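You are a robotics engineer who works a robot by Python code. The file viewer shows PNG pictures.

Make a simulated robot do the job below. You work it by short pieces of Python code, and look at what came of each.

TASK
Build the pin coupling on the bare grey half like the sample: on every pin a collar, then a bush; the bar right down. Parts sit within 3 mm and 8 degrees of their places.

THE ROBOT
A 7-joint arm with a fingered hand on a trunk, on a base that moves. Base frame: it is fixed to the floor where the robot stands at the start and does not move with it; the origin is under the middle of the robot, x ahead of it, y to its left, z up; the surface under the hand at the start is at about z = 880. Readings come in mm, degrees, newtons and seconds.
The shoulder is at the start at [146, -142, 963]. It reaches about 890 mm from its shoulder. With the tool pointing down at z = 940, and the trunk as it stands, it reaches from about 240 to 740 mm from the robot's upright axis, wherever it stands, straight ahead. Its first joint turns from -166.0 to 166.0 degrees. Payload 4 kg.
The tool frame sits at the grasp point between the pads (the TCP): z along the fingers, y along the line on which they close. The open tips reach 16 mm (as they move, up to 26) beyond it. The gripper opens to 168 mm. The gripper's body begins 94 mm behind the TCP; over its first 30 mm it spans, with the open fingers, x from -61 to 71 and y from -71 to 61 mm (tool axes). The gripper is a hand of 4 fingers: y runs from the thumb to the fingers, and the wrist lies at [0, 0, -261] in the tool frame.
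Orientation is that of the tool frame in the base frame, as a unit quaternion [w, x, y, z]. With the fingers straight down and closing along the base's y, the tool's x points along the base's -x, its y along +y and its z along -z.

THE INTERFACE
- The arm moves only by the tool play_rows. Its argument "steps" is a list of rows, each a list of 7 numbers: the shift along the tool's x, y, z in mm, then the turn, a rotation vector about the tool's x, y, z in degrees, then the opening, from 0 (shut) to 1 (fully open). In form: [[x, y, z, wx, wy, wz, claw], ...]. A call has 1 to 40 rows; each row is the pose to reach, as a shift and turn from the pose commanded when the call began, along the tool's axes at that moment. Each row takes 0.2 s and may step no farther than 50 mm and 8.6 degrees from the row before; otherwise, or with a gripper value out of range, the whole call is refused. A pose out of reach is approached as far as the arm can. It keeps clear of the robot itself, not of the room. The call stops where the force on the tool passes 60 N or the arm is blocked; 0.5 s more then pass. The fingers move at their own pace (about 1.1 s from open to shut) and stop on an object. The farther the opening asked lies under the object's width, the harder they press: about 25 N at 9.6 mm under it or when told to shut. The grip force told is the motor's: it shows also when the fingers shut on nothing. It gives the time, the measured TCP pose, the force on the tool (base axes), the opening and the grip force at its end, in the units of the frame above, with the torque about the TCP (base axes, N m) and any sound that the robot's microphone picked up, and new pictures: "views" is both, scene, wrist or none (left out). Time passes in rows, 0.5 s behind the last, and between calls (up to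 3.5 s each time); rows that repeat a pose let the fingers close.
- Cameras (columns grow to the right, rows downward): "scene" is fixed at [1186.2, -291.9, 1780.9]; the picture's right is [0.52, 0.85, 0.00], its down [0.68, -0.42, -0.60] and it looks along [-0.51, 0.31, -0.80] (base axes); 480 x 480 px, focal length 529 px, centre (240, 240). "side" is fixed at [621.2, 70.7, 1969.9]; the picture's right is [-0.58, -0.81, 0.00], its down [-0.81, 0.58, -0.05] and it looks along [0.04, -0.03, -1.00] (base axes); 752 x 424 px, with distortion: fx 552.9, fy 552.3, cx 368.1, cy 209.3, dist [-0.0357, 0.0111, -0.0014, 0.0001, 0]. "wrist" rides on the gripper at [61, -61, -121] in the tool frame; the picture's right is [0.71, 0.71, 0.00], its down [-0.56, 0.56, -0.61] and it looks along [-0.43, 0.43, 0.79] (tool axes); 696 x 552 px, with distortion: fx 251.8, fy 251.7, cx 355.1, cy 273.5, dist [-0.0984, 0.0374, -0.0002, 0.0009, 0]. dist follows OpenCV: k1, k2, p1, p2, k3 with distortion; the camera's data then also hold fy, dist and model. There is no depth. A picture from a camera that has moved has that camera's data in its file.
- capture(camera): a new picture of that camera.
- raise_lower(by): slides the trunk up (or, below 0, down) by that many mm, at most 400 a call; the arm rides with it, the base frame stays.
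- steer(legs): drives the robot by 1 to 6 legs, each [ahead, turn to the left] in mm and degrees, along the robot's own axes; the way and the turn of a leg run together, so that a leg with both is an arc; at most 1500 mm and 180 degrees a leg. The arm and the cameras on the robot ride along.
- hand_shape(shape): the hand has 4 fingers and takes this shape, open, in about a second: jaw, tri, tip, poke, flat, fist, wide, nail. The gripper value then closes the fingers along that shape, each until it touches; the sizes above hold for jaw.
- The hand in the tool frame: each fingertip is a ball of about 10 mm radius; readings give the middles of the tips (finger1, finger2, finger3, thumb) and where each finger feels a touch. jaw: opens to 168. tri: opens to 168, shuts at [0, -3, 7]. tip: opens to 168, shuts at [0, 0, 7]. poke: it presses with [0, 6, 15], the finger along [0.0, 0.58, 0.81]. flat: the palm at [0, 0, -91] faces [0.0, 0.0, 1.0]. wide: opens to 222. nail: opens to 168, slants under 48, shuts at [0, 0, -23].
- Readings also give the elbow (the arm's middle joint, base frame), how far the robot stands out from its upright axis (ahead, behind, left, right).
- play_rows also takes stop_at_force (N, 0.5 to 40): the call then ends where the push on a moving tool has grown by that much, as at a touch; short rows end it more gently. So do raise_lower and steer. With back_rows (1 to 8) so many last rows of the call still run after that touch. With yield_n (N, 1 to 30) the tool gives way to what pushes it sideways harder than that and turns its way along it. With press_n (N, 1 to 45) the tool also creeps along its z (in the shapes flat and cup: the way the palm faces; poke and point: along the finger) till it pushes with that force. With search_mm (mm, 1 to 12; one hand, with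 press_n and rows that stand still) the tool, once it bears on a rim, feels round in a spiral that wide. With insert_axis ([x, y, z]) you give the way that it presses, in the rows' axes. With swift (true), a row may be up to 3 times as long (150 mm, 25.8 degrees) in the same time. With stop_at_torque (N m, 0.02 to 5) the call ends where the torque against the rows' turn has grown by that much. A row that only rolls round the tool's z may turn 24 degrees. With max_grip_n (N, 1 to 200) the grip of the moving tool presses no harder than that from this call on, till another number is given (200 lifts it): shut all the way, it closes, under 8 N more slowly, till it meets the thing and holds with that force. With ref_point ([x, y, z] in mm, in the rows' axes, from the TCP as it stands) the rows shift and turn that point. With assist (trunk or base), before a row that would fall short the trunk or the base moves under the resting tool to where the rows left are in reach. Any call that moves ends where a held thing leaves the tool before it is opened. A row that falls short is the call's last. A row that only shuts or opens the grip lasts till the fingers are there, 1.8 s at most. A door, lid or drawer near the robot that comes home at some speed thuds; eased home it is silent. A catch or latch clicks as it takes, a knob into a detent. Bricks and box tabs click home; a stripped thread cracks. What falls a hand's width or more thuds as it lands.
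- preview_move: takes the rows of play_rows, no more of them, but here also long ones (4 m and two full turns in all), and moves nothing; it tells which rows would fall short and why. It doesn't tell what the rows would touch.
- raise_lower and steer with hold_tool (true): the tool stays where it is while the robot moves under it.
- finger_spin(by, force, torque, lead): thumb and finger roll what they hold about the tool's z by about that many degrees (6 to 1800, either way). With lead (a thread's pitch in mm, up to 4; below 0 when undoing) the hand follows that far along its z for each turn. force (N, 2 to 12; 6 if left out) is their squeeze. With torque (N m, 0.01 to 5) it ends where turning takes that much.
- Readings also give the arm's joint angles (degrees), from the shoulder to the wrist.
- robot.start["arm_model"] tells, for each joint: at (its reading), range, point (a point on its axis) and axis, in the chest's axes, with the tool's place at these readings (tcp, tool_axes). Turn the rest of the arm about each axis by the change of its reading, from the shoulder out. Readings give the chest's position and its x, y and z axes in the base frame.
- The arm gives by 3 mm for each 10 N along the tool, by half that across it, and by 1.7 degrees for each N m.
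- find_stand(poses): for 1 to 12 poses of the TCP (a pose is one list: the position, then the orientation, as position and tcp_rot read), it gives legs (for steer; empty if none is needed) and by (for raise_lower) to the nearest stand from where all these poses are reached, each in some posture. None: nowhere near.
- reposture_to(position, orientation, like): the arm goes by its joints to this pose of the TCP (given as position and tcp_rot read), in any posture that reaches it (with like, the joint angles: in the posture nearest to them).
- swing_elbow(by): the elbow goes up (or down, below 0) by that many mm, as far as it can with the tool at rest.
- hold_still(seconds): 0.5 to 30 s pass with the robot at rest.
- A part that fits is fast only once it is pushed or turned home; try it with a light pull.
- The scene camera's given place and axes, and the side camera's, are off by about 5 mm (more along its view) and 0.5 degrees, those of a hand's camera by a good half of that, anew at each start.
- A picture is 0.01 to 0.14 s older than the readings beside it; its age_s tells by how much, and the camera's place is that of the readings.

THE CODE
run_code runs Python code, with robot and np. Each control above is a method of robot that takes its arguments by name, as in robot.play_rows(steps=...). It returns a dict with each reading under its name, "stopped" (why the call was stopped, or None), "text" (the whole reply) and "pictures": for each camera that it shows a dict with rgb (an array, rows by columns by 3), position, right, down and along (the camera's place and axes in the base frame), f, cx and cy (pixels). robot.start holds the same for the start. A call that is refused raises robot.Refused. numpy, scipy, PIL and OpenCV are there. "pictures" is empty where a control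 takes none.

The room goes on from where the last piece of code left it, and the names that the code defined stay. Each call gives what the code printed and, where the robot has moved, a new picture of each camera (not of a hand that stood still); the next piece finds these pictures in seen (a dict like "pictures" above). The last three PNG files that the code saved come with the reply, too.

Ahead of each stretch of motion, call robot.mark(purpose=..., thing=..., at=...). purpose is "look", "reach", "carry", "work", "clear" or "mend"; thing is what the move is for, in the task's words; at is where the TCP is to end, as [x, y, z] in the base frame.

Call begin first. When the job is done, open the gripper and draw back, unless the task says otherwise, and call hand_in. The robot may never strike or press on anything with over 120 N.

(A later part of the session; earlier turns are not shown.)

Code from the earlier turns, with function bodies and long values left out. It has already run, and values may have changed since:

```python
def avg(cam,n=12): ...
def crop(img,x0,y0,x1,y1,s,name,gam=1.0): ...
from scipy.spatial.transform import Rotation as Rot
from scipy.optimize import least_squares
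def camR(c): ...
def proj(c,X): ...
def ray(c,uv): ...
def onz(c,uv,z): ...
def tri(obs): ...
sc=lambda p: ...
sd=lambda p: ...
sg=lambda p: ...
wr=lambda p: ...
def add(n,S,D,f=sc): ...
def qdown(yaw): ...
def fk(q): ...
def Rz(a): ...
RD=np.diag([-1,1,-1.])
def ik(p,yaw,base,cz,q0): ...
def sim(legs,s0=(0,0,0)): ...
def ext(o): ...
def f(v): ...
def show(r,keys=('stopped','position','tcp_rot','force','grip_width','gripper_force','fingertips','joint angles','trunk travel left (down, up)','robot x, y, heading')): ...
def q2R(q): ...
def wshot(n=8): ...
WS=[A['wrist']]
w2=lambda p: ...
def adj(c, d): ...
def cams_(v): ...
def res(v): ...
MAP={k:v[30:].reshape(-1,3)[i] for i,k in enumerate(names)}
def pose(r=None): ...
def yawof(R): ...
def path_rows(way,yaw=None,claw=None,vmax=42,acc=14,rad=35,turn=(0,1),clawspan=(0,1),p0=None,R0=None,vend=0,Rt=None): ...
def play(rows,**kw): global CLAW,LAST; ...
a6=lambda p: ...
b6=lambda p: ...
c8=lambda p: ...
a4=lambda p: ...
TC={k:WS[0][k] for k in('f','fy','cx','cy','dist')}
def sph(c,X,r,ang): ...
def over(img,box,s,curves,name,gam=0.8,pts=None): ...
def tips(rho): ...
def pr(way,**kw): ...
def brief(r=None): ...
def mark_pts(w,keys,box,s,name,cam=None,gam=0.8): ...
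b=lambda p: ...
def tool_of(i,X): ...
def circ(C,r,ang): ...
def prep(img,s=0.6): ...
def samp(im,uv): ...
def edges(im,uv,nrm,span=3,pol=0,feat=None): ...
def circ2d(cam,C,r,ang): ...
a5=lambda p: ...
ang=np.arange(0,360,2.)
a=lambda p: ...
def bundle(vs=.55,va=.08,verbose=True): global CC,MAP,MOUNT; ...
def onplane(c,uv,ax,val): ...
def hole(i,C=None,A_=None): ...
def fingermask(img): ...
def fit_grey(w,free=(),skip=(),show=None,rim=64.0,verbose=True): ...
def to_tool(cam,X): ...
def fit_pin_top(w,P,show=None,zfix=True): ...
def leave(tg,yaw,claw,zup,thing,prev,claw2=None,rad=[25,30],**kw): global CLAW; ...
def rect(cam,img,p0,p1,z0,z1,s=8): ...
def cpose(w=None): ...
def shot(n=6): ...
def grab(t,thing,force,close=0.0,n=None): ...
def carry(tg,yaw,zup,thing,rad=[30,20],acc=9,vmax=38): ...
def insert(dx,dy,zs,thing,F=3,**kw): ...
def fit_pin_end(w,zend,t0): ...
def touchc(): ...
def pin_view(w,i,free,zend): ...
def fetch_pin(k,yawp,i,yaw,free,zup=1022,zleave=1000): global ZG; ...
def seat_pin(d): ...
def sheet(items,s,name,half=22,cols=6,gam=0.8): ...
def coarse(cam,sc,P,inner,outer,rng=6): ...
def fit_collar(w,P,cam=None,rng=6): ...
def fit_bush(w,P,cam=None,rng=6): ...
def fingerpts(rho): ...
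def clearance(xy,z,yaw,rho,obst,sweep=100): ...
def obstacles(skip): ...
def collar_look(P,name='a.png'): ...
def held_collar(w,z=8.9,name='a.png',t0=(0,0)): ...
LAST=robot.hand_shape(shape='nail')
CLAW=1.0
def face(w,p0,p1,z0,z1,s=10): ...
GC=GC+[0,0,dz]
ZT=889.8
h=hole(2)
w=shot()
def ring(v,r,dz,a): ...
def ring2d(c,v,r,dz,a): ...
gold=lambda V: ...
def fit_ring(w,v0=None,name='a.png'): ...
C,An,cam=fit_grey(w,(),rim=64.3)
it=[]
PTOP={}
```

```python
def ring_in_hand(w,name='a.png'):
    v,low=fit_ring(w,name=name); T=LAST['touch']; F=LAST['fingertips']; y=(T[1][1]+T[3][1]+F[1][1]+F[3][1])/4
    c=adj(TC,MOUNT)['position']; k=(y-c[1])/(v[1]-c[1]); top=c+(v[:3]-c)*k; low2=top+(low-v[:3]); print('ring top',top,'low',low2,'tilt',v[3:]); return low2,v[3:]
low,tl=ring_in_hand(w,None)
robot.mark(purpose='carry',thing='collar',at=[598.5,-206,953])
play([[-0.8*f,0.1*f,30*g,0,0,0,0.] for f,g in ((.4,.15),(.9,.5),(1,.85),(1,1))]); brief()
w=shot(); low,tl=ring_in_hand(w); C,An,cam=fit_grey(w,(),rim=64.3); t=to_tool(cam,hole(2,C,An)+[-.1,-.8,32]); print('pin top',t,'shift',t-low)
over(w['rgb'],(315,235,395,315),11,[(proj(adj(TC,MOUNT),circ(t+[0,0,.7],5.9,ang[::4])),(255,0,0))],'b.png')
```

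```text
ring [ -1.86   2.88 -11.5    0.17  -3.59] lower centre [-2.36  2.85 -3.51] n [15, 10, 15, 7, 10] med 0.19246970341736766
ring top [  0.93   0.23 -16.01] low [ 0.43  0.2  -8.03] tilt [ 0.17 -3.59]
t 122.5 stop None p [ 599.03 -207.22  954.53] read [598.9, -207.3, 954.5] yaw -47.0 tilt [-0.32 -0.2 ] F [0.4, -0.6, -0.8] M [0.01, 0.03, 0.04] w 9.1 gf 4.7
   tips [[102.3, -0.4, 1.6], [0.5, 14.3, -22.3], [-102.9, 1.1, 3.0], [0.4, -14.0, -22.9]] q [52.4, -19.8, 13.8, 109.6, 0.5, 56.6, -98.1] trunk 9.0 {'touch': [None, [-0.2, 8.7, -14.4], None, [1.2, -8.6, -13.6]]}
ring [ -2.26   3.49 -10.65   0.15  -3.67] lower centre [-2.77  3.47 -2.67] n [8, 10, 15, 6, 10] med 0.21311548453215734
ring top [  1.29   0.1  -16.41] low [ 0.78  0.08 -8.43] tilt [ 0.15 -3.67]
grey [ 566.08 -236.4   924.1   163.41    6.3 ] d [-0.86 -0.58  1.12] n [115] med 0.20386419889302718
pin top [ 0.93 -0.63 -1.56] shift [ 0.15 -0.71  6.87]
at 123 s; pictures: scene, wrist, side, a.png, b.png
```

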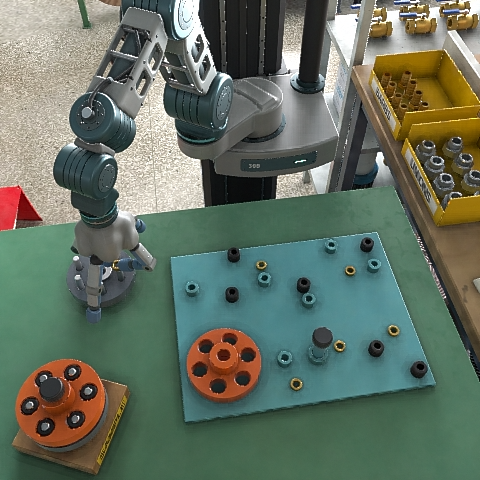

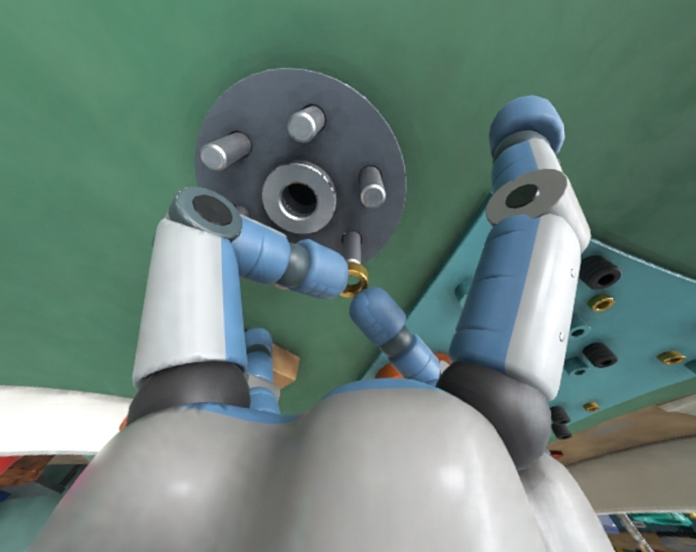

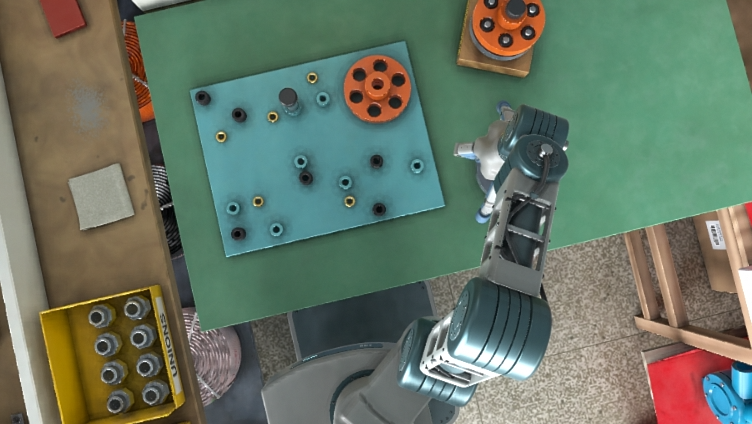

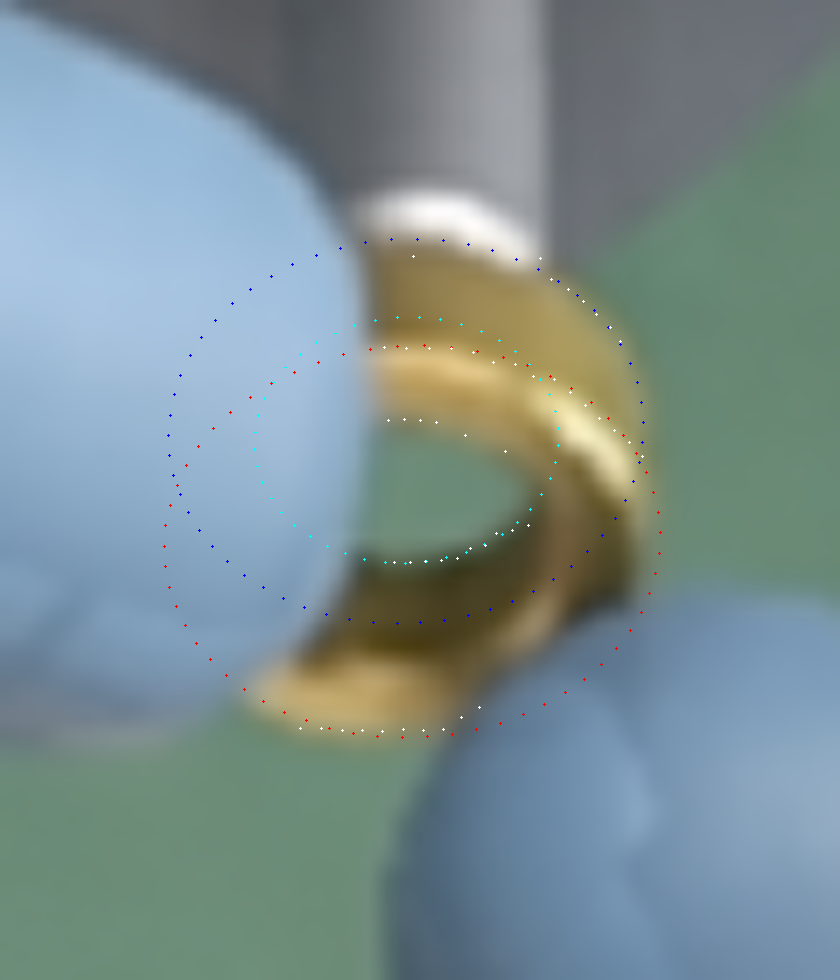

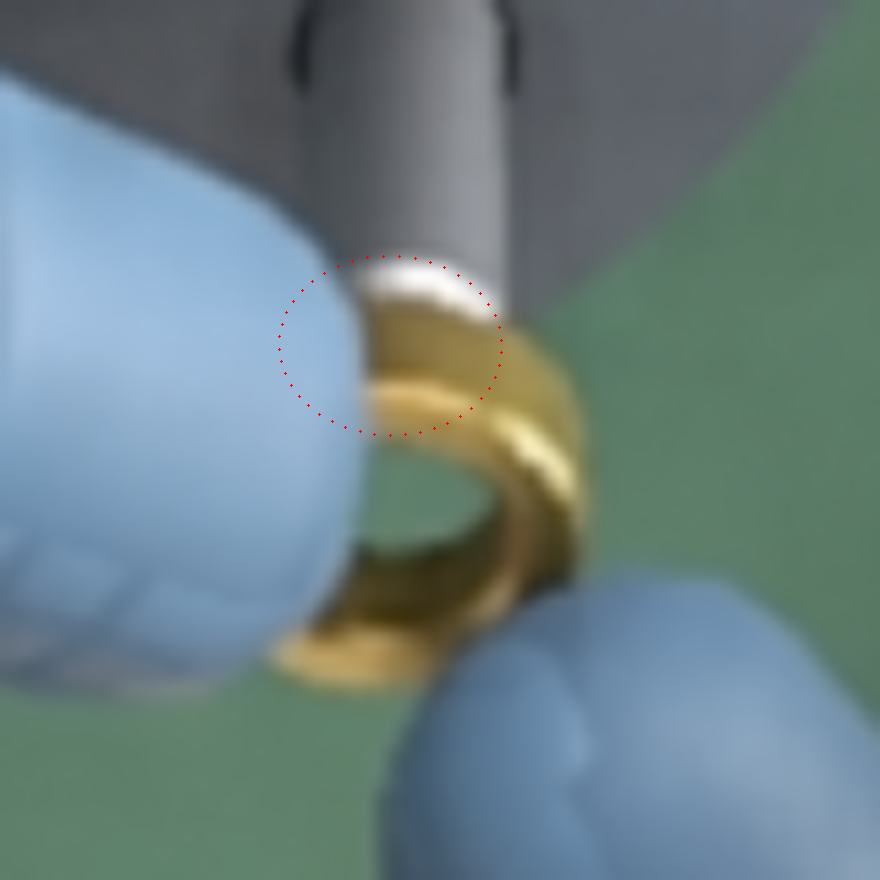

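```python
insert(0.4,-0.4,[3,5.5,8,10.5,13,16,20,24,27],'collar',F=2.5)
w=shot(); crop(w['rgb'],290,215,430,350,8,'a.png',0.8)
```

```text
t 124.7 stop None p [ 599.46 -206.1   927.48] read [600.2, -205.2, 928.0] yaw -47.0 tilt [-0.24 -0.29] F [0.0, 0.6, 0.1] M [-0.03, 0.0, -0.01] w 9.1 gf 5.0
   tips [[102.3, -0.4, 1.6], [0.1, 15.3, -22.9], [-102.9, 1.1, 3.0], [0.4, -14.0, -22.9]] q [52.5, -19.9, 16.4, 111.8, 0.4, 51.6, -98.0] trunk 9.0 {'touch': [None, [0.9, 10.3, -16.3], None, [0.4, -7.6, -16.2]]}
went 27.042898292612335
at 125 s; pictures: scene, wrist, side, a.png
```

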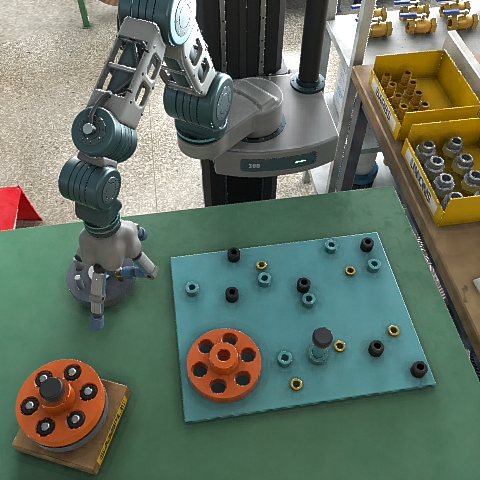

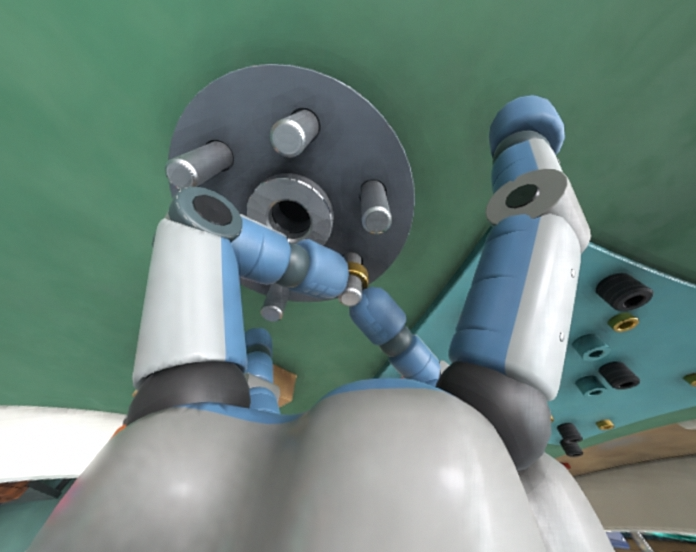

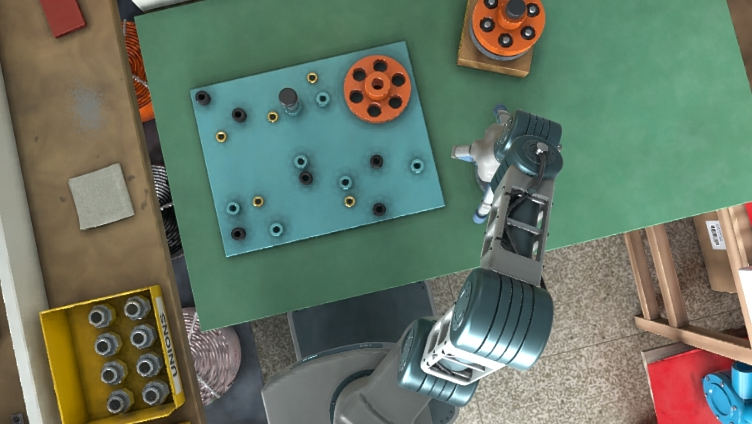

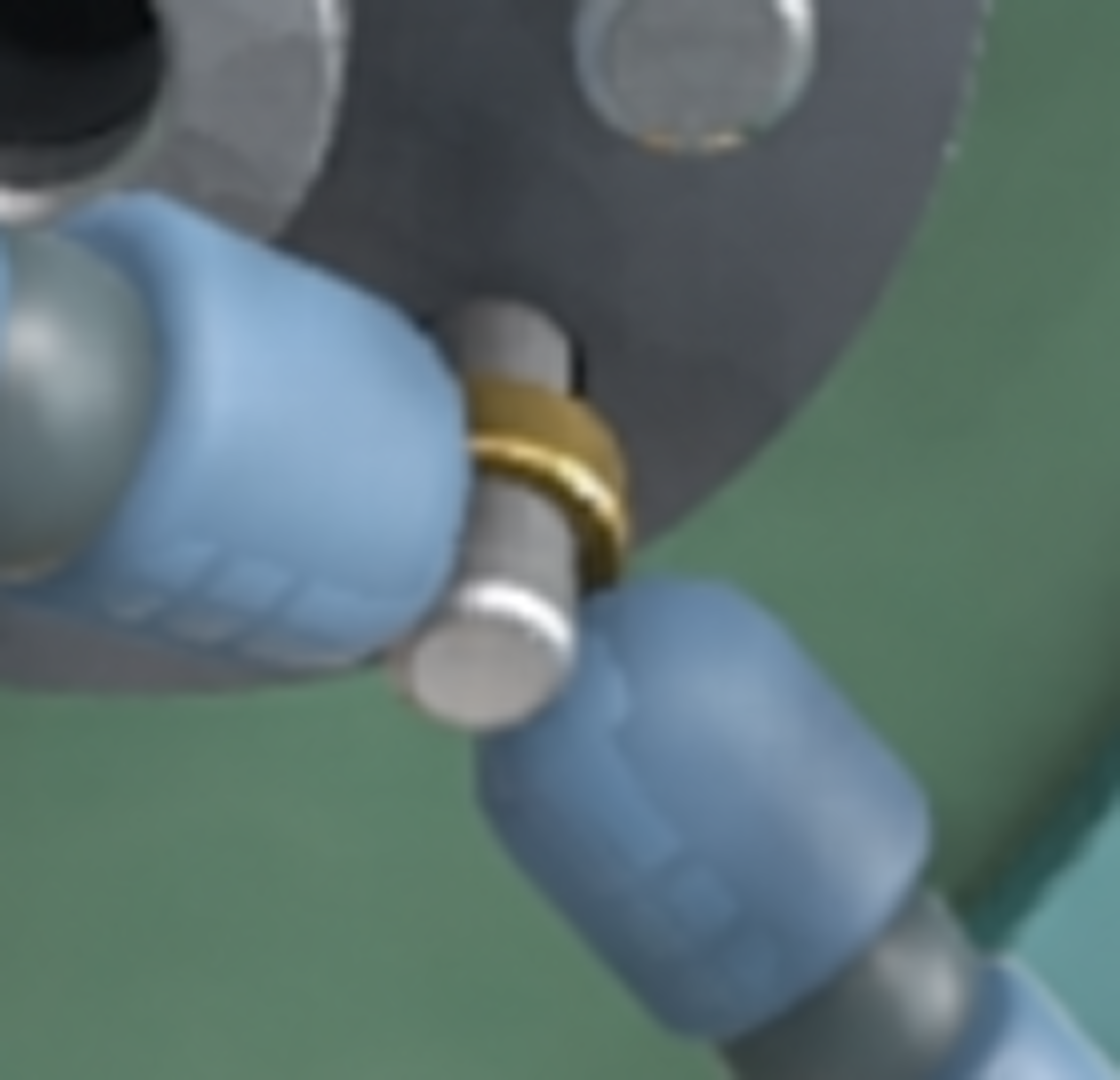

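```python
ct=adj(TC,MOUNT)
print('thumb mid open',onplane(ct,(175,197),0,11.),'shut',onplane(ct,(211,208),0,11.),'dist joint',onplane(ct,(277,256),0,0.))
print('idle mid',onplane(ct,(541,190),1,-11.),'idle102',onplane(ct,(520,194),1,-11.),'idle dist',onplane(ct,(590,115),1,0.))
def chain(pts):
    o=[]
    for a,b in zip(pts[:-1],pts[1:]):
        a,b=np.array(a,float),np.array(b,float); n=int(np.linalg.norm(b[:2]-a[:2])/3)+1
        o+=[a+(b-a)*k/n for k in range(n)]
    return np.array(o+[pts[-1]])
PIN_F=chain([(25,-24,9.3),(38,-29,12.3),(50,-34,11),(78,-50,12.5),(55,-100,14)])
IDLE_F=chain([(124.5,-13,8.3),(115,-24,12),(106,-34,11),(88,-57,12.5),(55,-100,14)])
def handpts(pf=PIN_F,idl=IDLE_F):
    S_=[]
    for sg in (1,-1):
        S_+=[(0,sg*r,z,q) for r,z,q in pf]+[(sg*r,0,z,q) for r,z,q in idl]
    S_+=[(r*np.cos(a),r*np.sin(a),-103,10) for r in (0,15,30) for a in np.radians(np.arange(0,360,20))]
    return np.array(S_)
HP=handpts()
TN=np.array([np.cos(np.radians(-22.35)),np.sin(np.radians(-22.35))]); TL=np.array([-TN[1],TN[0]])
TB=np.array([[MAP[f'T{i}'][:2]@TN,MAP[f'T{i}'][:2]@TL] for i in range(4)]); print(TB)
TB=(TB[[0,1],0].mean(),TB[[2,3],0].mean(),TB[[0,3],1].mean(),TB[[1,2],1].mean())
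def offtray(p):
    n,l=p[:2]@TN,p[:2]@TL; dn=max(TB[0]-n,n-TB[1]); dl=max(TB[2]-l,l-TB[3]); return np.hypot(dn,dl) if dn>0 and dl>0 else max(dn,dl)
def clear_pts(X,rad,obst):
    best=(99,None)
    for nm,(ox,oy,r_,top) in obst.items():
        dr=np.hypot(X[:,0]-ox,X[:,1]-oy)-r_; dz=np.maximum(0,X[:,2]-top); d=np.where(dr>0,np.hypot(dr,dz),dz+np.where(dz>0,0,dr))-rad
        if d.min()<best[0]: best=(round(float(d.min()),1),nm)
    return best
def nailpose(xy,yaw):
    R=Rz(yaw)@RD; o=[offtray(np.array(xy[:2])+s*124.5*R[:2,0]) for s in (1,-1)]; off=[x>13 for x in o]
    if not any(off): return None
    ty=0 if all(off) else (-1.95 if off[0] else 1.95); R=R@Rot.from_euler('y',ty,degrees=True).as_matrix()
    return np.array([xy[0],xy[1],876.5 if all(off) else 879.6])+R@[0,0,16]*[1,1,0],R,ty,o
def nailcheck(xy,yaw,obst):
    q=nailpose(xy,yaw)
    if q is None: return None
    p,R,ty,o=q; return clear_pts(p+HP[:,:3]@R.T,HP[:,3],obst),ty,np.round(o).tolist()
def obstacles(skip):
    o={}
    for k,P in MAP.items():
        if k in skip: continue
        if k[0]=='P': o[k]=(P[0],P[1],12.7,ZT+16)
        if k[0]=='C': o[k]=(P[0],P[1],10,P[2])
        if k[0]=='B': o[k]=(P[0],P[1],12,P[2])
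        if k=='bar0': o[k]=(P[0],P[1],16.3,P[2]); o['barsock']=(P[0],P[1],17,ZT+17)
        if k=='O0': o[k]=(P[0],P[1],23,P[2]); o['Odisc']=(P[0],P[1],64.5,ZT+25)
    return o
for k in ('C0','C2','C3','C4','C5'):
    L=[(y,nailcheck(MAP[k],y,obstacles([k,'C1']))) for y in range(-180,0,3)]; L=[x for x in L if x[1]]; L.sort(key=lambda x:-x[1][0][0]); print(k,L[:6])
```

```text
thumb mid open [ 11.   -78.95 -52.49] shut [ 11.   -70.53 -46.76] dist joint [  0.   -42.1  -32.33]
idle mid [ 83.75 -11.   -56.29] idle102 [ 80.07 -11.   -52.39] idle dist [115.19   0.   -23.86]
[[574.28 132.84]
 [574.13 570.57]
 [913.38 570.22]
 [912.   131.44]]
C0 [(-6, ((16.6, 'P1'), -1.95, [69.0, -169.0])), (-9, ((15.8, 'B0'), -1.95, [71.0, -167.0])), (-3, ((14.8, 'P2'), -1.95, [67.0, -168.0])), (-12, ((13.7, 'B0'), -1.95, [72.0, -166.0])), (-15, ((11.5, 'B0'), -1.95, [73.0, -165.0])), (-18, ((9.1, 'B0'), -1.95, [74.0, -164.0]))]
C2 [(-123, ((12.9, 'P3'), -1.95, [37.0, -67.0])), (-126, ((12.7, 'B3'), -1.95, [36.0, -61.0])), (-120, ((10.6, 'P3'), -1.95, [38.0, -74.0])), (-129, ((9.7, 'B3'), -1.95, [34.0, -54.0])), (-117, ((8.2, 'P3'), -1.95, [39.0, -80.0])), (-132, ((6.8, 'B3'), -1.95, [32.0, -48.0]))]
C3 [(-54, ((28.1, 'B4'), -1.95, [23.0, -1.0])), (-51, ((27.0, 'B4'), -1.95, [17.0, 2.0])), (-57, ((26.4, 'B4'), -1.95, [29.0, -5.0])), (-60, ((24.9, 'B4'), -1.95, [34.0, -8.0])), (-63, ((23.6, 'B4'), -1.95, [39.0, -13.0])), (-66, ((22.6, 'B4'), -1.95, [44.0, -17.0]))]
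C4 [(-54, ((-1.6, 'B4'), 1.95, [-84.0, 14.0])), (-51, ((-4.0, 'B4'), 1.95, [-89.0, 18.0])), (-48, ((-5.9, 'B4'), 1.95, [-95.0, 21.0])), (-45, ((-7.2, 'B4'), 1.95, [-101.0, 23.0])), (-42, ((-8.1, 'B4'), 1.95, [-107.0, 26.0])), (-39, ((-8.4, 'B4'), 1.95, [-113.0, 28.0]))]
C5 [(-12, ((9.0, 'Odisc'), 1.95, [-155.0, 90.0])), (-9, ((7.8, 'bar0'), 1.95, [-154.0, 88.0])), (-15, ((6.3, 'Odisc'), 1.95, [-156.0, 91.0])), (-6, ((4.7, 'bar0'), 1.95, [-152.0, 87.0])), (-18, ((3.9, 'Odisc'), 1.95, [-157.0, 91.0])), (-21, ((1.9, 'Odisc'), 1.95, [-157.0, 92.0]))]
at 125 s; pictures: none, as the robot has not moved
```

```python
ob=obstacles(['C0','C1','C2','C3','C4','C5']); res_=[]
for dx in range(-60,75,8):
    for dy in range(-40,70,8):
        xy=MAP['C4'][:2]+[dx,dy]
        if offtray(xy)>-16: continue
        L=[(y,nailcheck(xy,y,ob)) for y in range(-180,0,4)]; L=[x for x in L if x[1] and max(x[1][2])>18]
        if not L: continue
        y,b=max(L,key=lambda x:x[1][0][0])
        if b[0][0]>=4: res_.append((round(np.hypot(dx,dy)),dx,dy,y,b))
res_.sort(key=lambda x:x[0])
for x in res_[:14]: print(x)
```

```text
(22, 20, 8, -164, ((5.3, 'B4'), -1.95, [21.0, -165.0]))
(32, 28, 16, -64, ((5.5, 'B4'), 1.95, [-41.0, 21.0]))
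(37, 36, 8, -72, ((4.3, 'bar0'), 1.95, [-33.0, 19.0]))
(39, 36, 16, -68, ((7.9, 'bar0'), 1.95, [-32.0, 23.0]))
(43, 36, 24, -68, ((6.3, 'B4'), 1.95, [-24.0, 19.0]))
(45, 44, -8, -24, ((4.0, 'bar0'), 1.95, [-136.0, 76.0]))
(45, 44, 8, -76, ((6.5, 'bar0'), 1.95, [-25.0, 20.0]))
(47, 44, -16, -24, ((6.7, 'barsock'), 1.95, [-144.0, 80.0]))
(47, 44, 16, -72, ((10.3, 'bar0'), 1.95, [-23.0, 23.0]))
(50, 44, -24, -28, ((5.6, 'bar0'), 1.95, [-142.0, 82.0]))
(50, 44, 24, -72, ((14.1, 'B4'), 1.95, [-15.0, 20.0]))
(52, 20, 48, -176, ((7.6, 'bar0'), -1.95, [20.0, -135.0]))
(52, 52, 0, -24, ((7.7, 'bar0'), 1.95, [-126.0, 81.0]))
(53, 52, -8, -24, ((11.1, 'bar0'), 1.95, [-133.0, 84.0]))
at 125 s; pictures: none, as the robot has not moved
```

```python
IDLE_IN=chain([(102,2,8.8),(96,-11,12),(91,-24,11),(80,-52,12.5),(55,-100,14)]); HP2=handpts(idl=IDLE_IN)
def nailcheck2(xy,yaw,obst):
    p,R,ty,o=nailpose(xy,yaw); return clear_pts(p+[0,0,15]+HP2[:,:3]@R.T,HP2[:,3],obst)
for k,y in (('C3',-63),('C0',-6),('C5',-12),('C2',-123)): print(k,nailcheck(MAP[k],y,obstacles([k,'C1'])),nailcheck2(MAP[k],y,obstacles([k,'C1'])))
def to_collar(k,yaw,zup=985,opened=False):
    global NP
    NP=nailpose(MAP[k],yaw); p,R,ty,o=NP; tg=p+[0,0,18]
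    if not opened:
        p0,R0=cpose(); robot.mark(purpose='clear',thing='collar',at=[float(p0[0]),float(p0[1]),float(zup)])
        play([[0,0,0,0,0,0,0.18]]); brief(); w=shot(3); crop(w['rgb'],290,205,430,340,6,'c.png',0.8)
    p0,R0=cpose(); way=[[p0[0],p0[1],zup],[tg[0],tg[1],zup],tg]
    L=sum(np.linalg.norm(np.subtract(b,a)) for a,b in zip([p0]+way[:-1],way)); f0=min(0.4,(zup-p0[2]-10)/L); f1=1-min(0.4,(zup-tg[2]-5)/L)
    rows=path_rows(way,Rt=R,claw=0.18,p0=p0,R0=R0,rad=[25,25],turn=(f0,f1),acc=11)
    robot.mark(purpose='reach',thing='collar',at=[float(x) for x in tg]); play(rows); brief()
    w=shot(); Q,cam,nn,e=fit_collar(w,MAP[k],rng=5); t=to_tool(cam,Q); print('collar in tool',t,'map err',Q-MAP[k],nn)
    over(w['rgb'],(290,200,410,320),6,[(proj(cam,circ(Q,10,ang[::4])),(255,0,0)),(e,(255,255,0))],'a.png'); return t,nn
t,nn=to_collar('C3',-63)
```

```text
C3 ((23.6, 'B4'), -1.95, [39.0, -13.0]) (18.4, 'B4')
C0 ((16.6, 'P1'), -1.95, [69.0, -169.0]) (19.6, 'P1')
C5 ((9.0, 'Odisc'), 1.95, [-155.0, 90.0]) (11.4, 'bar0')
C2 ((12.9, 'P3'), -1.95, [37.0, -67.0]) (16.7, 'B2')
t 126.2 stop None p [ 599.25 -206.01  927.28] read [600.0, -205.1, 927.8] yaw -47.0 tilt [-0.24 -0.29] F [1.2, -1.2, 0.8] M [0.01, 0.01, 0.02] w 29.6 gf 0.0
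   tips [[124.1, 0.5, -12.0], [0.5, 24.2, -22.7], [-124.1, 0.2, -11.8], [-0.6, -25.0, -23.1]] q [52.5, -19.9, 16.4, 111.9, 0.4, 51.6, -98.0] trunk 9.0 {'mean force': [0.06, -0.14, 0.28]}
t 130.6 stop None p [944.86 183.25 900.68] read [945.4, 182.9, 901.4] yaw -62.9 tilt [ 1.16 -1.5 ] F [-1.0, 0.4, 0.0] M [0.0, 0.01, 0.0] w 29.6 gf 0.1
   tips [[123.6, 0.0, -13.1], [0.5, 24.2, -22.7], [-123.6, 0.1, -13.4], [-0.6, -25.0, -23.1]] q [0.1, -23.7, 34.5, 89.7, 2.7, 54.7, -27.9] trunk 9.0 {}
collar in tool [-1.51  1.11  2.91] map err [0.63 0.25 0.  ] 32
at 131 s; pictures: scene, wrist, side, c.png, a.png
```

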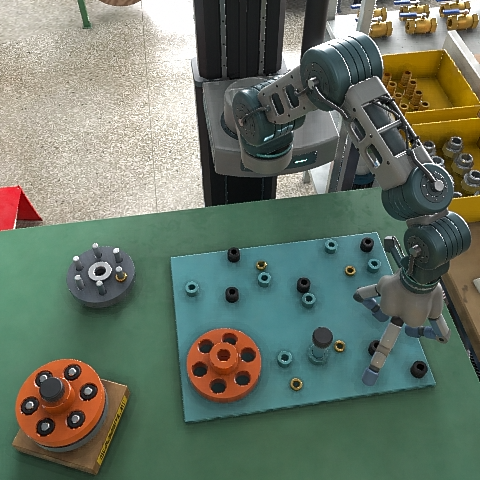

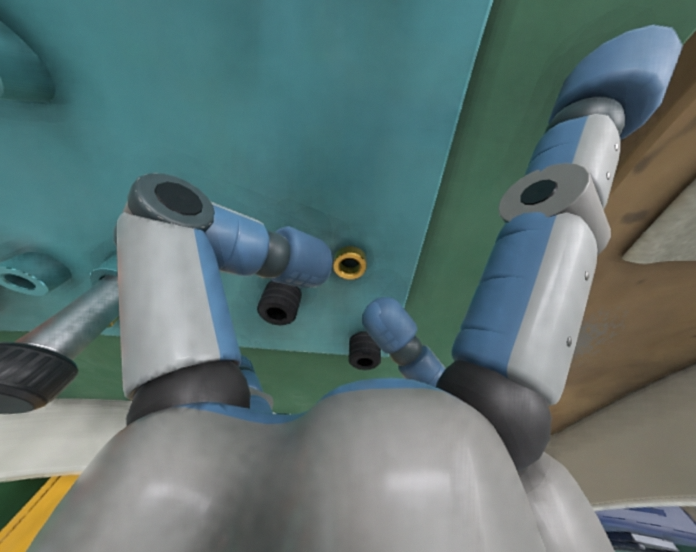

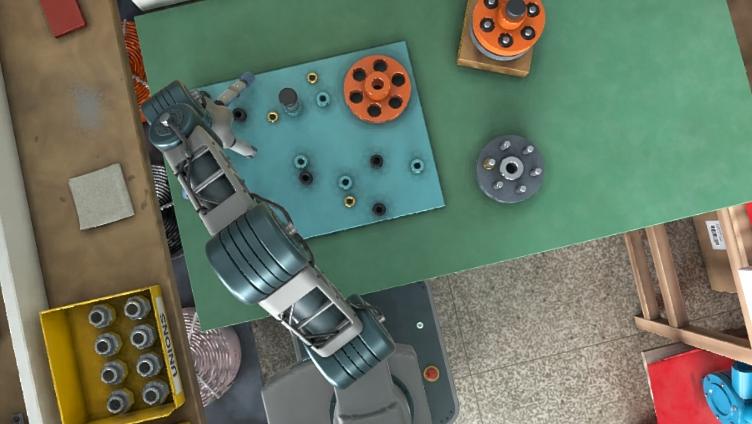

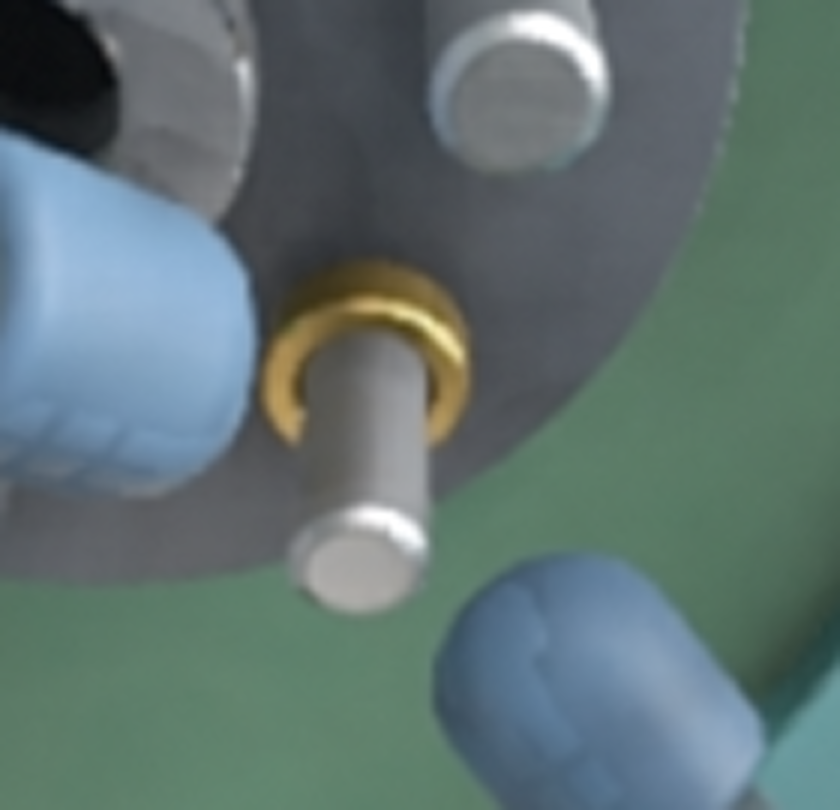

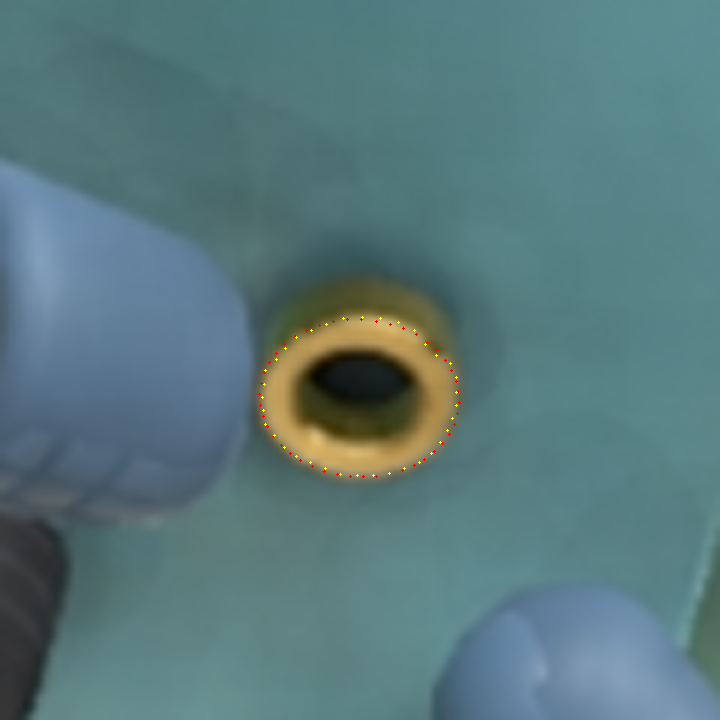

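```python
def pinch(t):
    p0,R0=cpose(); dz=t[2]+17.6; robot.mark(purpose='reach',thing='collar',at=[float(x) for x in p0+R0@[t[0],t[1],dz+1]])
    play([[float(t[0]*f),float(t[1]*f),float(dz*g),0,0,0,CLAW] for f,g in ((.6,.3),(1,.75),(1,1))]); brief()
    play([[0,0,0,0,0,0,CLAW]]*3+[[0,0,0,0,0,0,0.]],press_n=8,max_grip_n=5); brief()
    w=shot(3); crop(w['rgb'],300,235,410,340,6,'c.png',0.7)
pinch(t)
```

```text
t 131.6 stop None p [947.13 181.64 880.29] read [947.4, 181.4, 880.7] yaw -62.8 tilt [ 1.21 -1.61] F [0.4, -0.2, 0.3] M [-0.02, -0.05, -0.03] w 29.6 gf 0.1
   tips [[123.6, 0.0, -13.1], [0.5, 24.2, -22.7], [-125.4, -0.2, -13.2], [-0.6, -25.0, -23.1]] q [0.2, -23.6, 36.9, 89.9, 2.7, 51.9, -28.1] trunk 9.0 {}
t 134.0 stop None p [946.65 181.7  878.71] read [946.4, 182.6, 878.6] yaw -62.9 tilt [ 1.48 -1.73] F [-0.3, -0.7, 10.1] M [-0.18, -0.08, 0.02] w 13.3 gf 5.3
   tips [[123.6, 0.0, -13.1], [0.6, 15.2, -24.9], [-123.8, 0.0, -13.6], [-0.4, -15.4, -23.5]] q [0.1, -23.6, 37.2, 89.9, 2.8, 51.4, -28.0] trunk 9.0 {'mean force': [-0.04, -0.33, 6.21], 'touch': [[123.9, -0.2, -5.0], [3.0, 9.8, -16.9], [-124.6, 0.1, -6.5], [-0.3, -9.7, -18.1]]}
at 134 s; pictures: scene, wrist, side, c.png
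```

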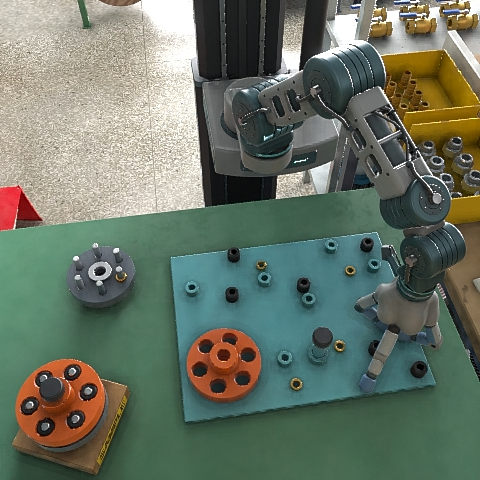

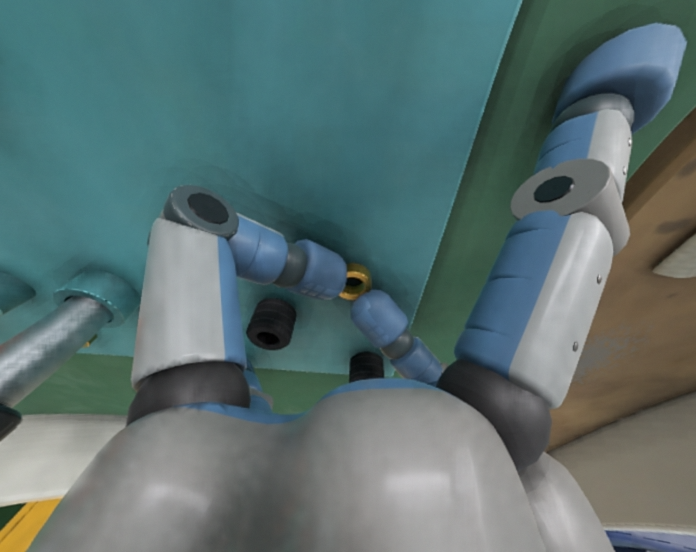

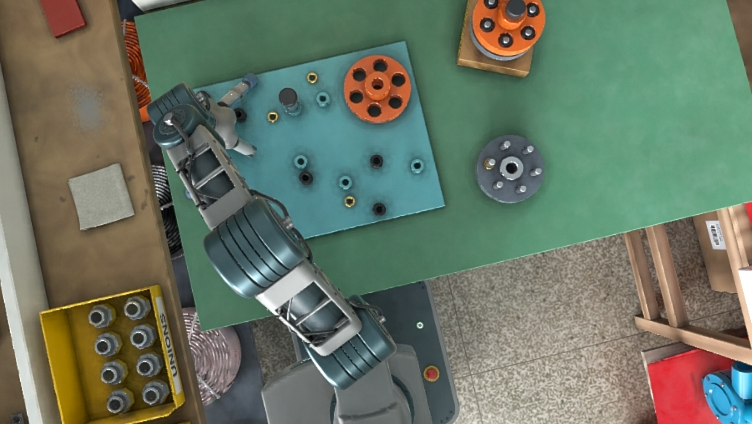

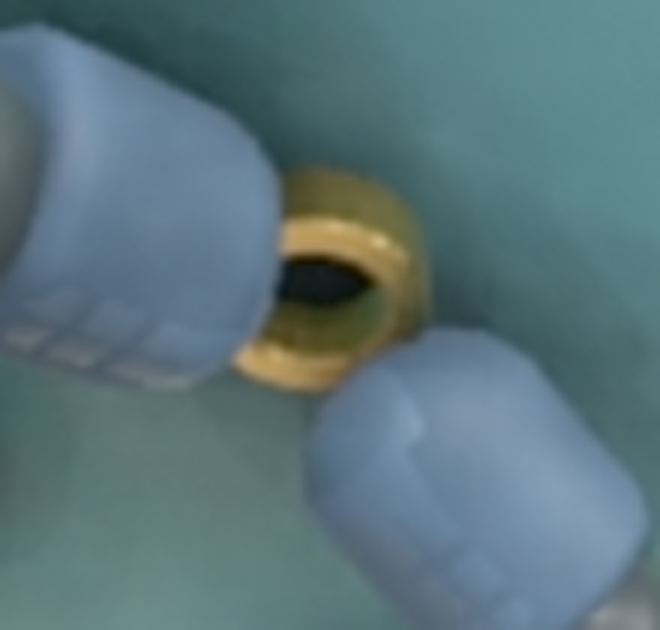

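```python
def pin_top2(w,i,C,An,cam):
    """top of a standing pin from its outline where it can be seen; returns offset from the hole's axis"""
    P=hole(i,C,An)+[0,0,32]; im=prep(w['rgb'],0.5); a=np.arange(0,360,10.); Q=P.copy()
    for span in (2.5,1.5):
        u,n=circ2d(cam,Q-[0,0,1],6,a); e,g=edges(im,u,n,span,-1); ok=g>5
        s=least_squares(lambda v:np.r_[((proj(cam,circ([v[0],v[1],P[2]-1],6,a[ok]))-e[ok])*n[ok]).sum(1)/.35,(v-P[:2])/.7],Q[:2],loss='cauchy'); Q=np.r_[s.x,P[2]]
    return Q-P
def collar_view(i,off=(0,0,0)):
    w=shot(); low,tl=ring_in_hand(w); C,An,cam=fit_grey(w,(),rim=64.3); t=to_tool(cam,hole(i,C,An)+[0,0,32]+np.array(off)); print('pin top',t,'shift',t-low)
    ct=adj(TC,MOUNT); b=to_tool(cam,hole(i,C,An))
    over(w['rgb'],(315,215,395,315),10,[(proj(ct,circ(t+[0,0,1],6,ang[::4])),(255,0,0)),(proj(ct,circ(b,7.3,ang[::4])),(0,255,255))],'b.png'); return t-low
def bring_collar(i,yaw,zup=1005):
    p0,R0=cpose(); h=hole(i); robot.mark(purpose='carry',thing='collar',at=[float(h[0]),float(h[1]),955.])
    play([[0,0,-z,0,0,0,0.] for z in (3,8,16,26)]); brief()
    T=LAST.get('touch'); assert T and T[1] and T[3] and LAST['grip_width']>6
    w=shot(3); low,tl=ring_in_hand(w,None); tg=np.r_[h[:2],956]-Rz(yaw)@RD@[low[0],low[1],0]
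    carry(tg,yaw,zup,'collar',rad=[40,30],acc=8,vmax=34); return collar_view(i)
d=bring_collar(5,-46.6)
```

```text
t 135.3 stop None p [946.5  181.93 901.43] read [946.4, 181.6, 901.0] yaw -62.8 tilt [ 1.23 -1.53] F [0.3, 0.4, 0.0] M [-0.03, 0.02, -0.03] w 12.2 gf 4.9
   tips [[105.7, 0.4, 0.0], [0.6, 15.2, -24.9], [-107.0, -0.6, 0.5], [-0.4, -15.4, -23.5]] q [0.0, -23.3, 34.6, 89.1, 2.7, 55.0, -28.2] trunk 9.0 {'touch': [None, [2.2, 9.3, -15.6], None, [1.9, -8.4, -14.7]]}
ring [  1.32   0.61 -15.72   0.66   2.88] lower centre [ 1.72  0.51 -7.73] n [15, 10, 7, 9, 10] med 0.18861825811904556
ring top [  1.77   0.17 -16.45] low [ 2.17  0.08 -8.47] tilt [0.66 2.88]
t 141.0 stop None p [ 535.65 -268.48  956.02] read [535.8, -269.2, 956.3] yaw -46.8 tilt [-0.27 -0.2 ] F [0.4, 0.1, -0.5] M [0.01, -0.01, 0.02] w 10.9 gf 4.2
   tips [[101.0, 0.2, 3.0], [-0.4, 14.8, -23.7], [-101.6, 0.4, 2.7], [-0.2, -14.6, -23.7]] q [56.3, -12.2, 18.7, 102.2, 0.6, 59.0, -109.9] trunk 9.0 {'touch': [None, [2.2, 10.2, -13.9], None, [1.9, -8.9, -14.4]]}
ring [  1.09   0.92 -15.15   2.02   2.6 ] lower centre [ 1.46  0.64 -7.16] n [15, 6, 2, 9, 10] med 0.14581910164967024
ring top [  1.66   0.38 -16.08] low [ 2.03  0.09 -8.09] tilt [2.02 2.6 ]
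grey [ 564.3  -237.06  924.77  163.41    6.3 ] d [-2.64 -1.23  1.79] n [36] med 0.1853455579533901
pin top [ 3.13 -1.6  -0.73] shift [ 1.11 -1.7   7.36]
at 141 s; pictures: scene, wrist, side, a.png, b.png
```

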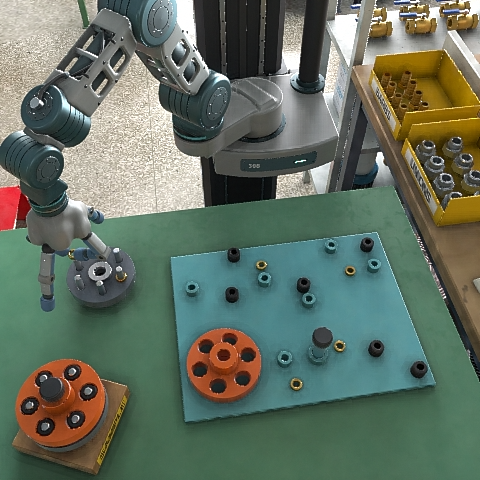

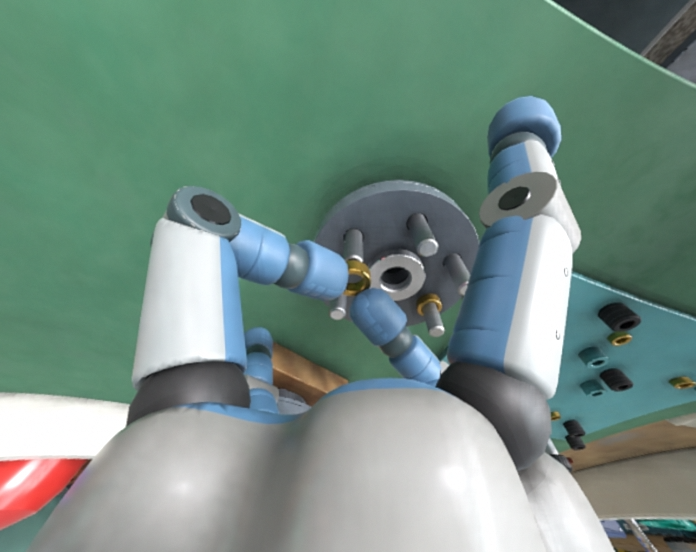

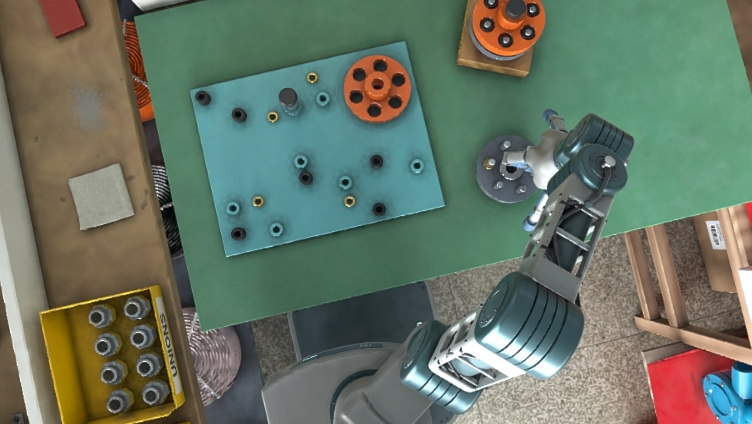

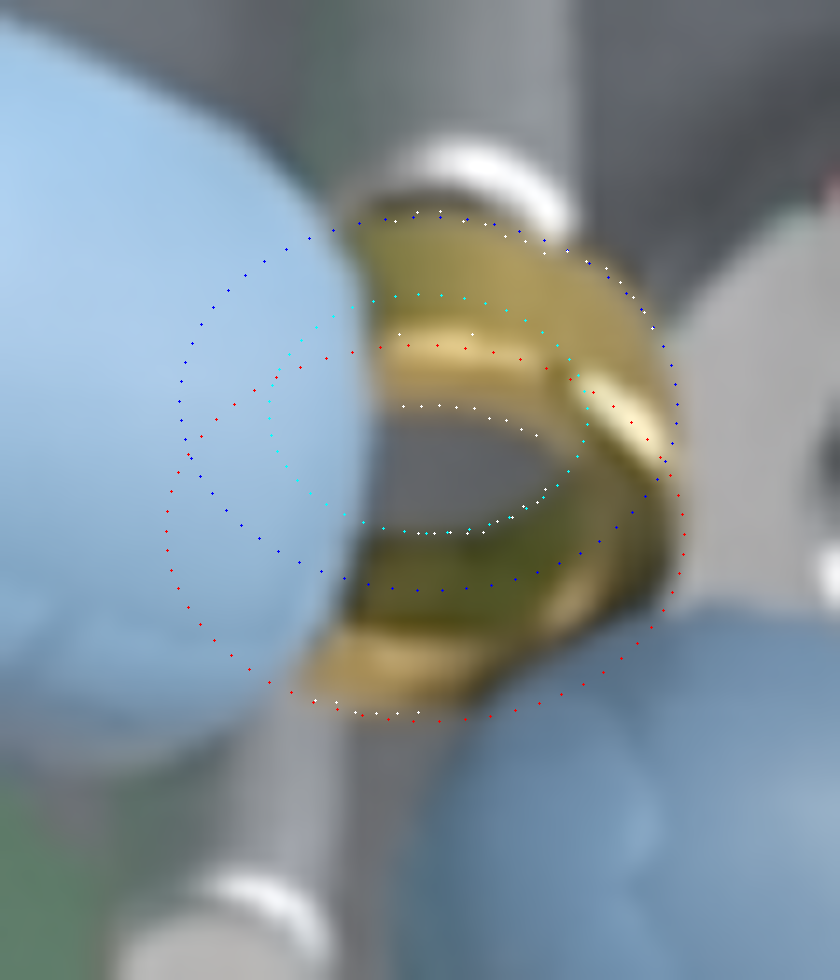

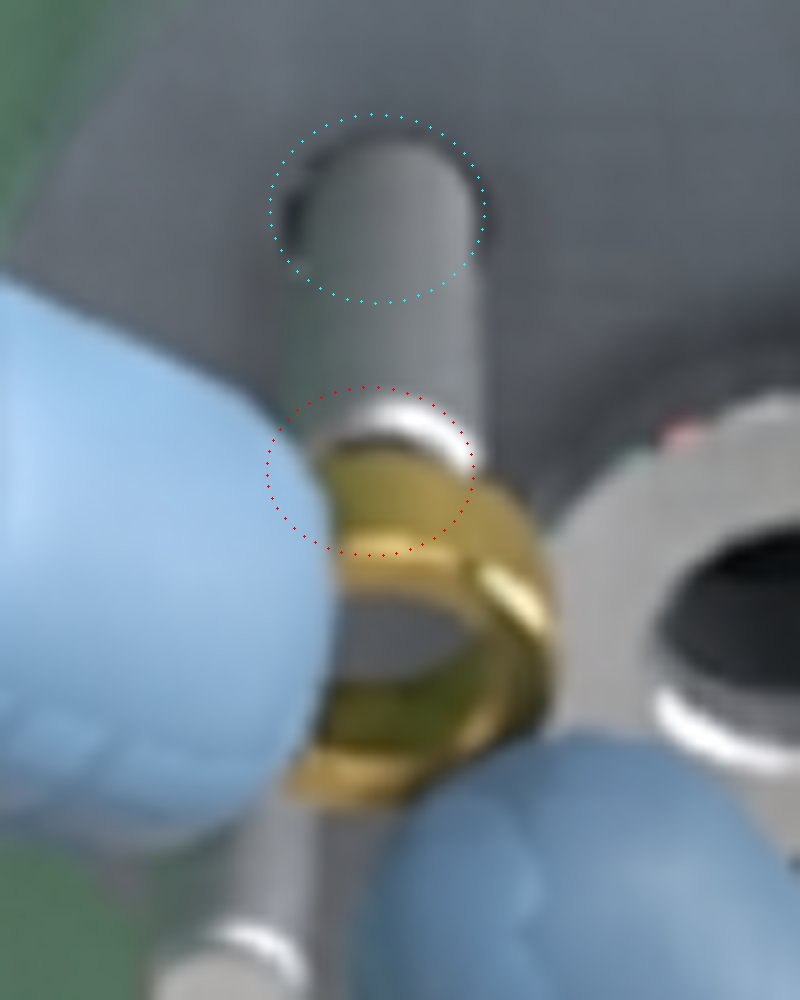

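```python
idx=[i for i,w_ in enumerate(WS) if np.linalg.norm(np.array(w_['last']['position'][:2])-GC[:2])<60]; print(idx)
for i in idx:
    if yawof(pose(WS[i]['last'])[1])and np.linalg.norm((WS[i]['position']-GC)[:2])<80: print(i,end=' '); fit_grey(WS[i],(),rim=64.7)
PH=31.3
def fit_standing_pin(w,i,zt=None,name='b.png'):
    """target pin from the near arc of its top, its right flank and its foot; height from the arm's reading"""
    cam=adj(w,MOUNT); ct=adj(TC,MOUNT); im=prep(w['rgb'],0.5); T=to_tool(cam,hole(i)+[0,0,PH]); B=to_tool(cam,hole(i)); ax=(B-T)/np.linalg.norm(B-T)
    return T,ax
def pin_manual(w,i,du,dv,name='b.png'):
    cam=adj(w,MOUNT); ct=adj(TC,MOUNT); T=to_tool(cam,hole(i)+[0,0,PH]); B=to_tool(cam,hole(i)); T2=onplane(ct,proj(ct,T)[0]+[du,dv],2,T[2]); B=B+(T2-T)
    over(w['rgb'],(315,215,395,315),10,[(proj(ct,circ(T2+[0,0,1],6,ang[::4])),(255,0,0)),(proj(ct,circ(B,6,ang[::4])),(0,255,255))],name); return T2
w=WS[-1]; print(pin_manual(w,5,0,0))
```

```text
[6, 7, 10, 11, 14, 16, 18, 20, 33, 34, 35, 36, 40]
6 grey [ 566.87 -235.74  922.89  163.41    6.3 ] d [-0.07  0.09 -0.08] n [119] med 0.1913917138415519
7 grey [ 567.42 -235.28  922.67  163.41    6.3 ] d [ 0.49  0.54 -0.31] n [117] med 0.18706691712922852
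16 grey [ 566.7  -235.92  922.73  163.41    6.3 ] d [-0.24 -0.09 -0.25] n [115] med 0.14495915972458095
20 grey [ 567.3  -235.98  923.48  163.41    6.3 ] d [ 0.36 -0.15  0.51] n [114] med 0.16823579102656985
33 grey [ 566.41 -236.88  922.94  163.41    6.3 ] d [-0.53 -1.05 -0.04] n [123] med 0.18102828467972878
34 grey [ 566.42 -236.63  923.17  163.41    6.3 ] d [-0.52 -0.8   0.19] n [115] med 0.20438987749651563
35 grey [ 567.05 -235.4   922.32  163.41    6.3 ] d [ 0.11  0.42 -0.66] n [126] med 0.2351991583274034
36 grey [ 567.06 -235.42  922.53  163.41    6.3 ] d [ 0.13  0.4  -0.44] n [133] med 0.23178869752051415
[2.22 1.17 1.75]
at 141 s; pictures: b.png
```

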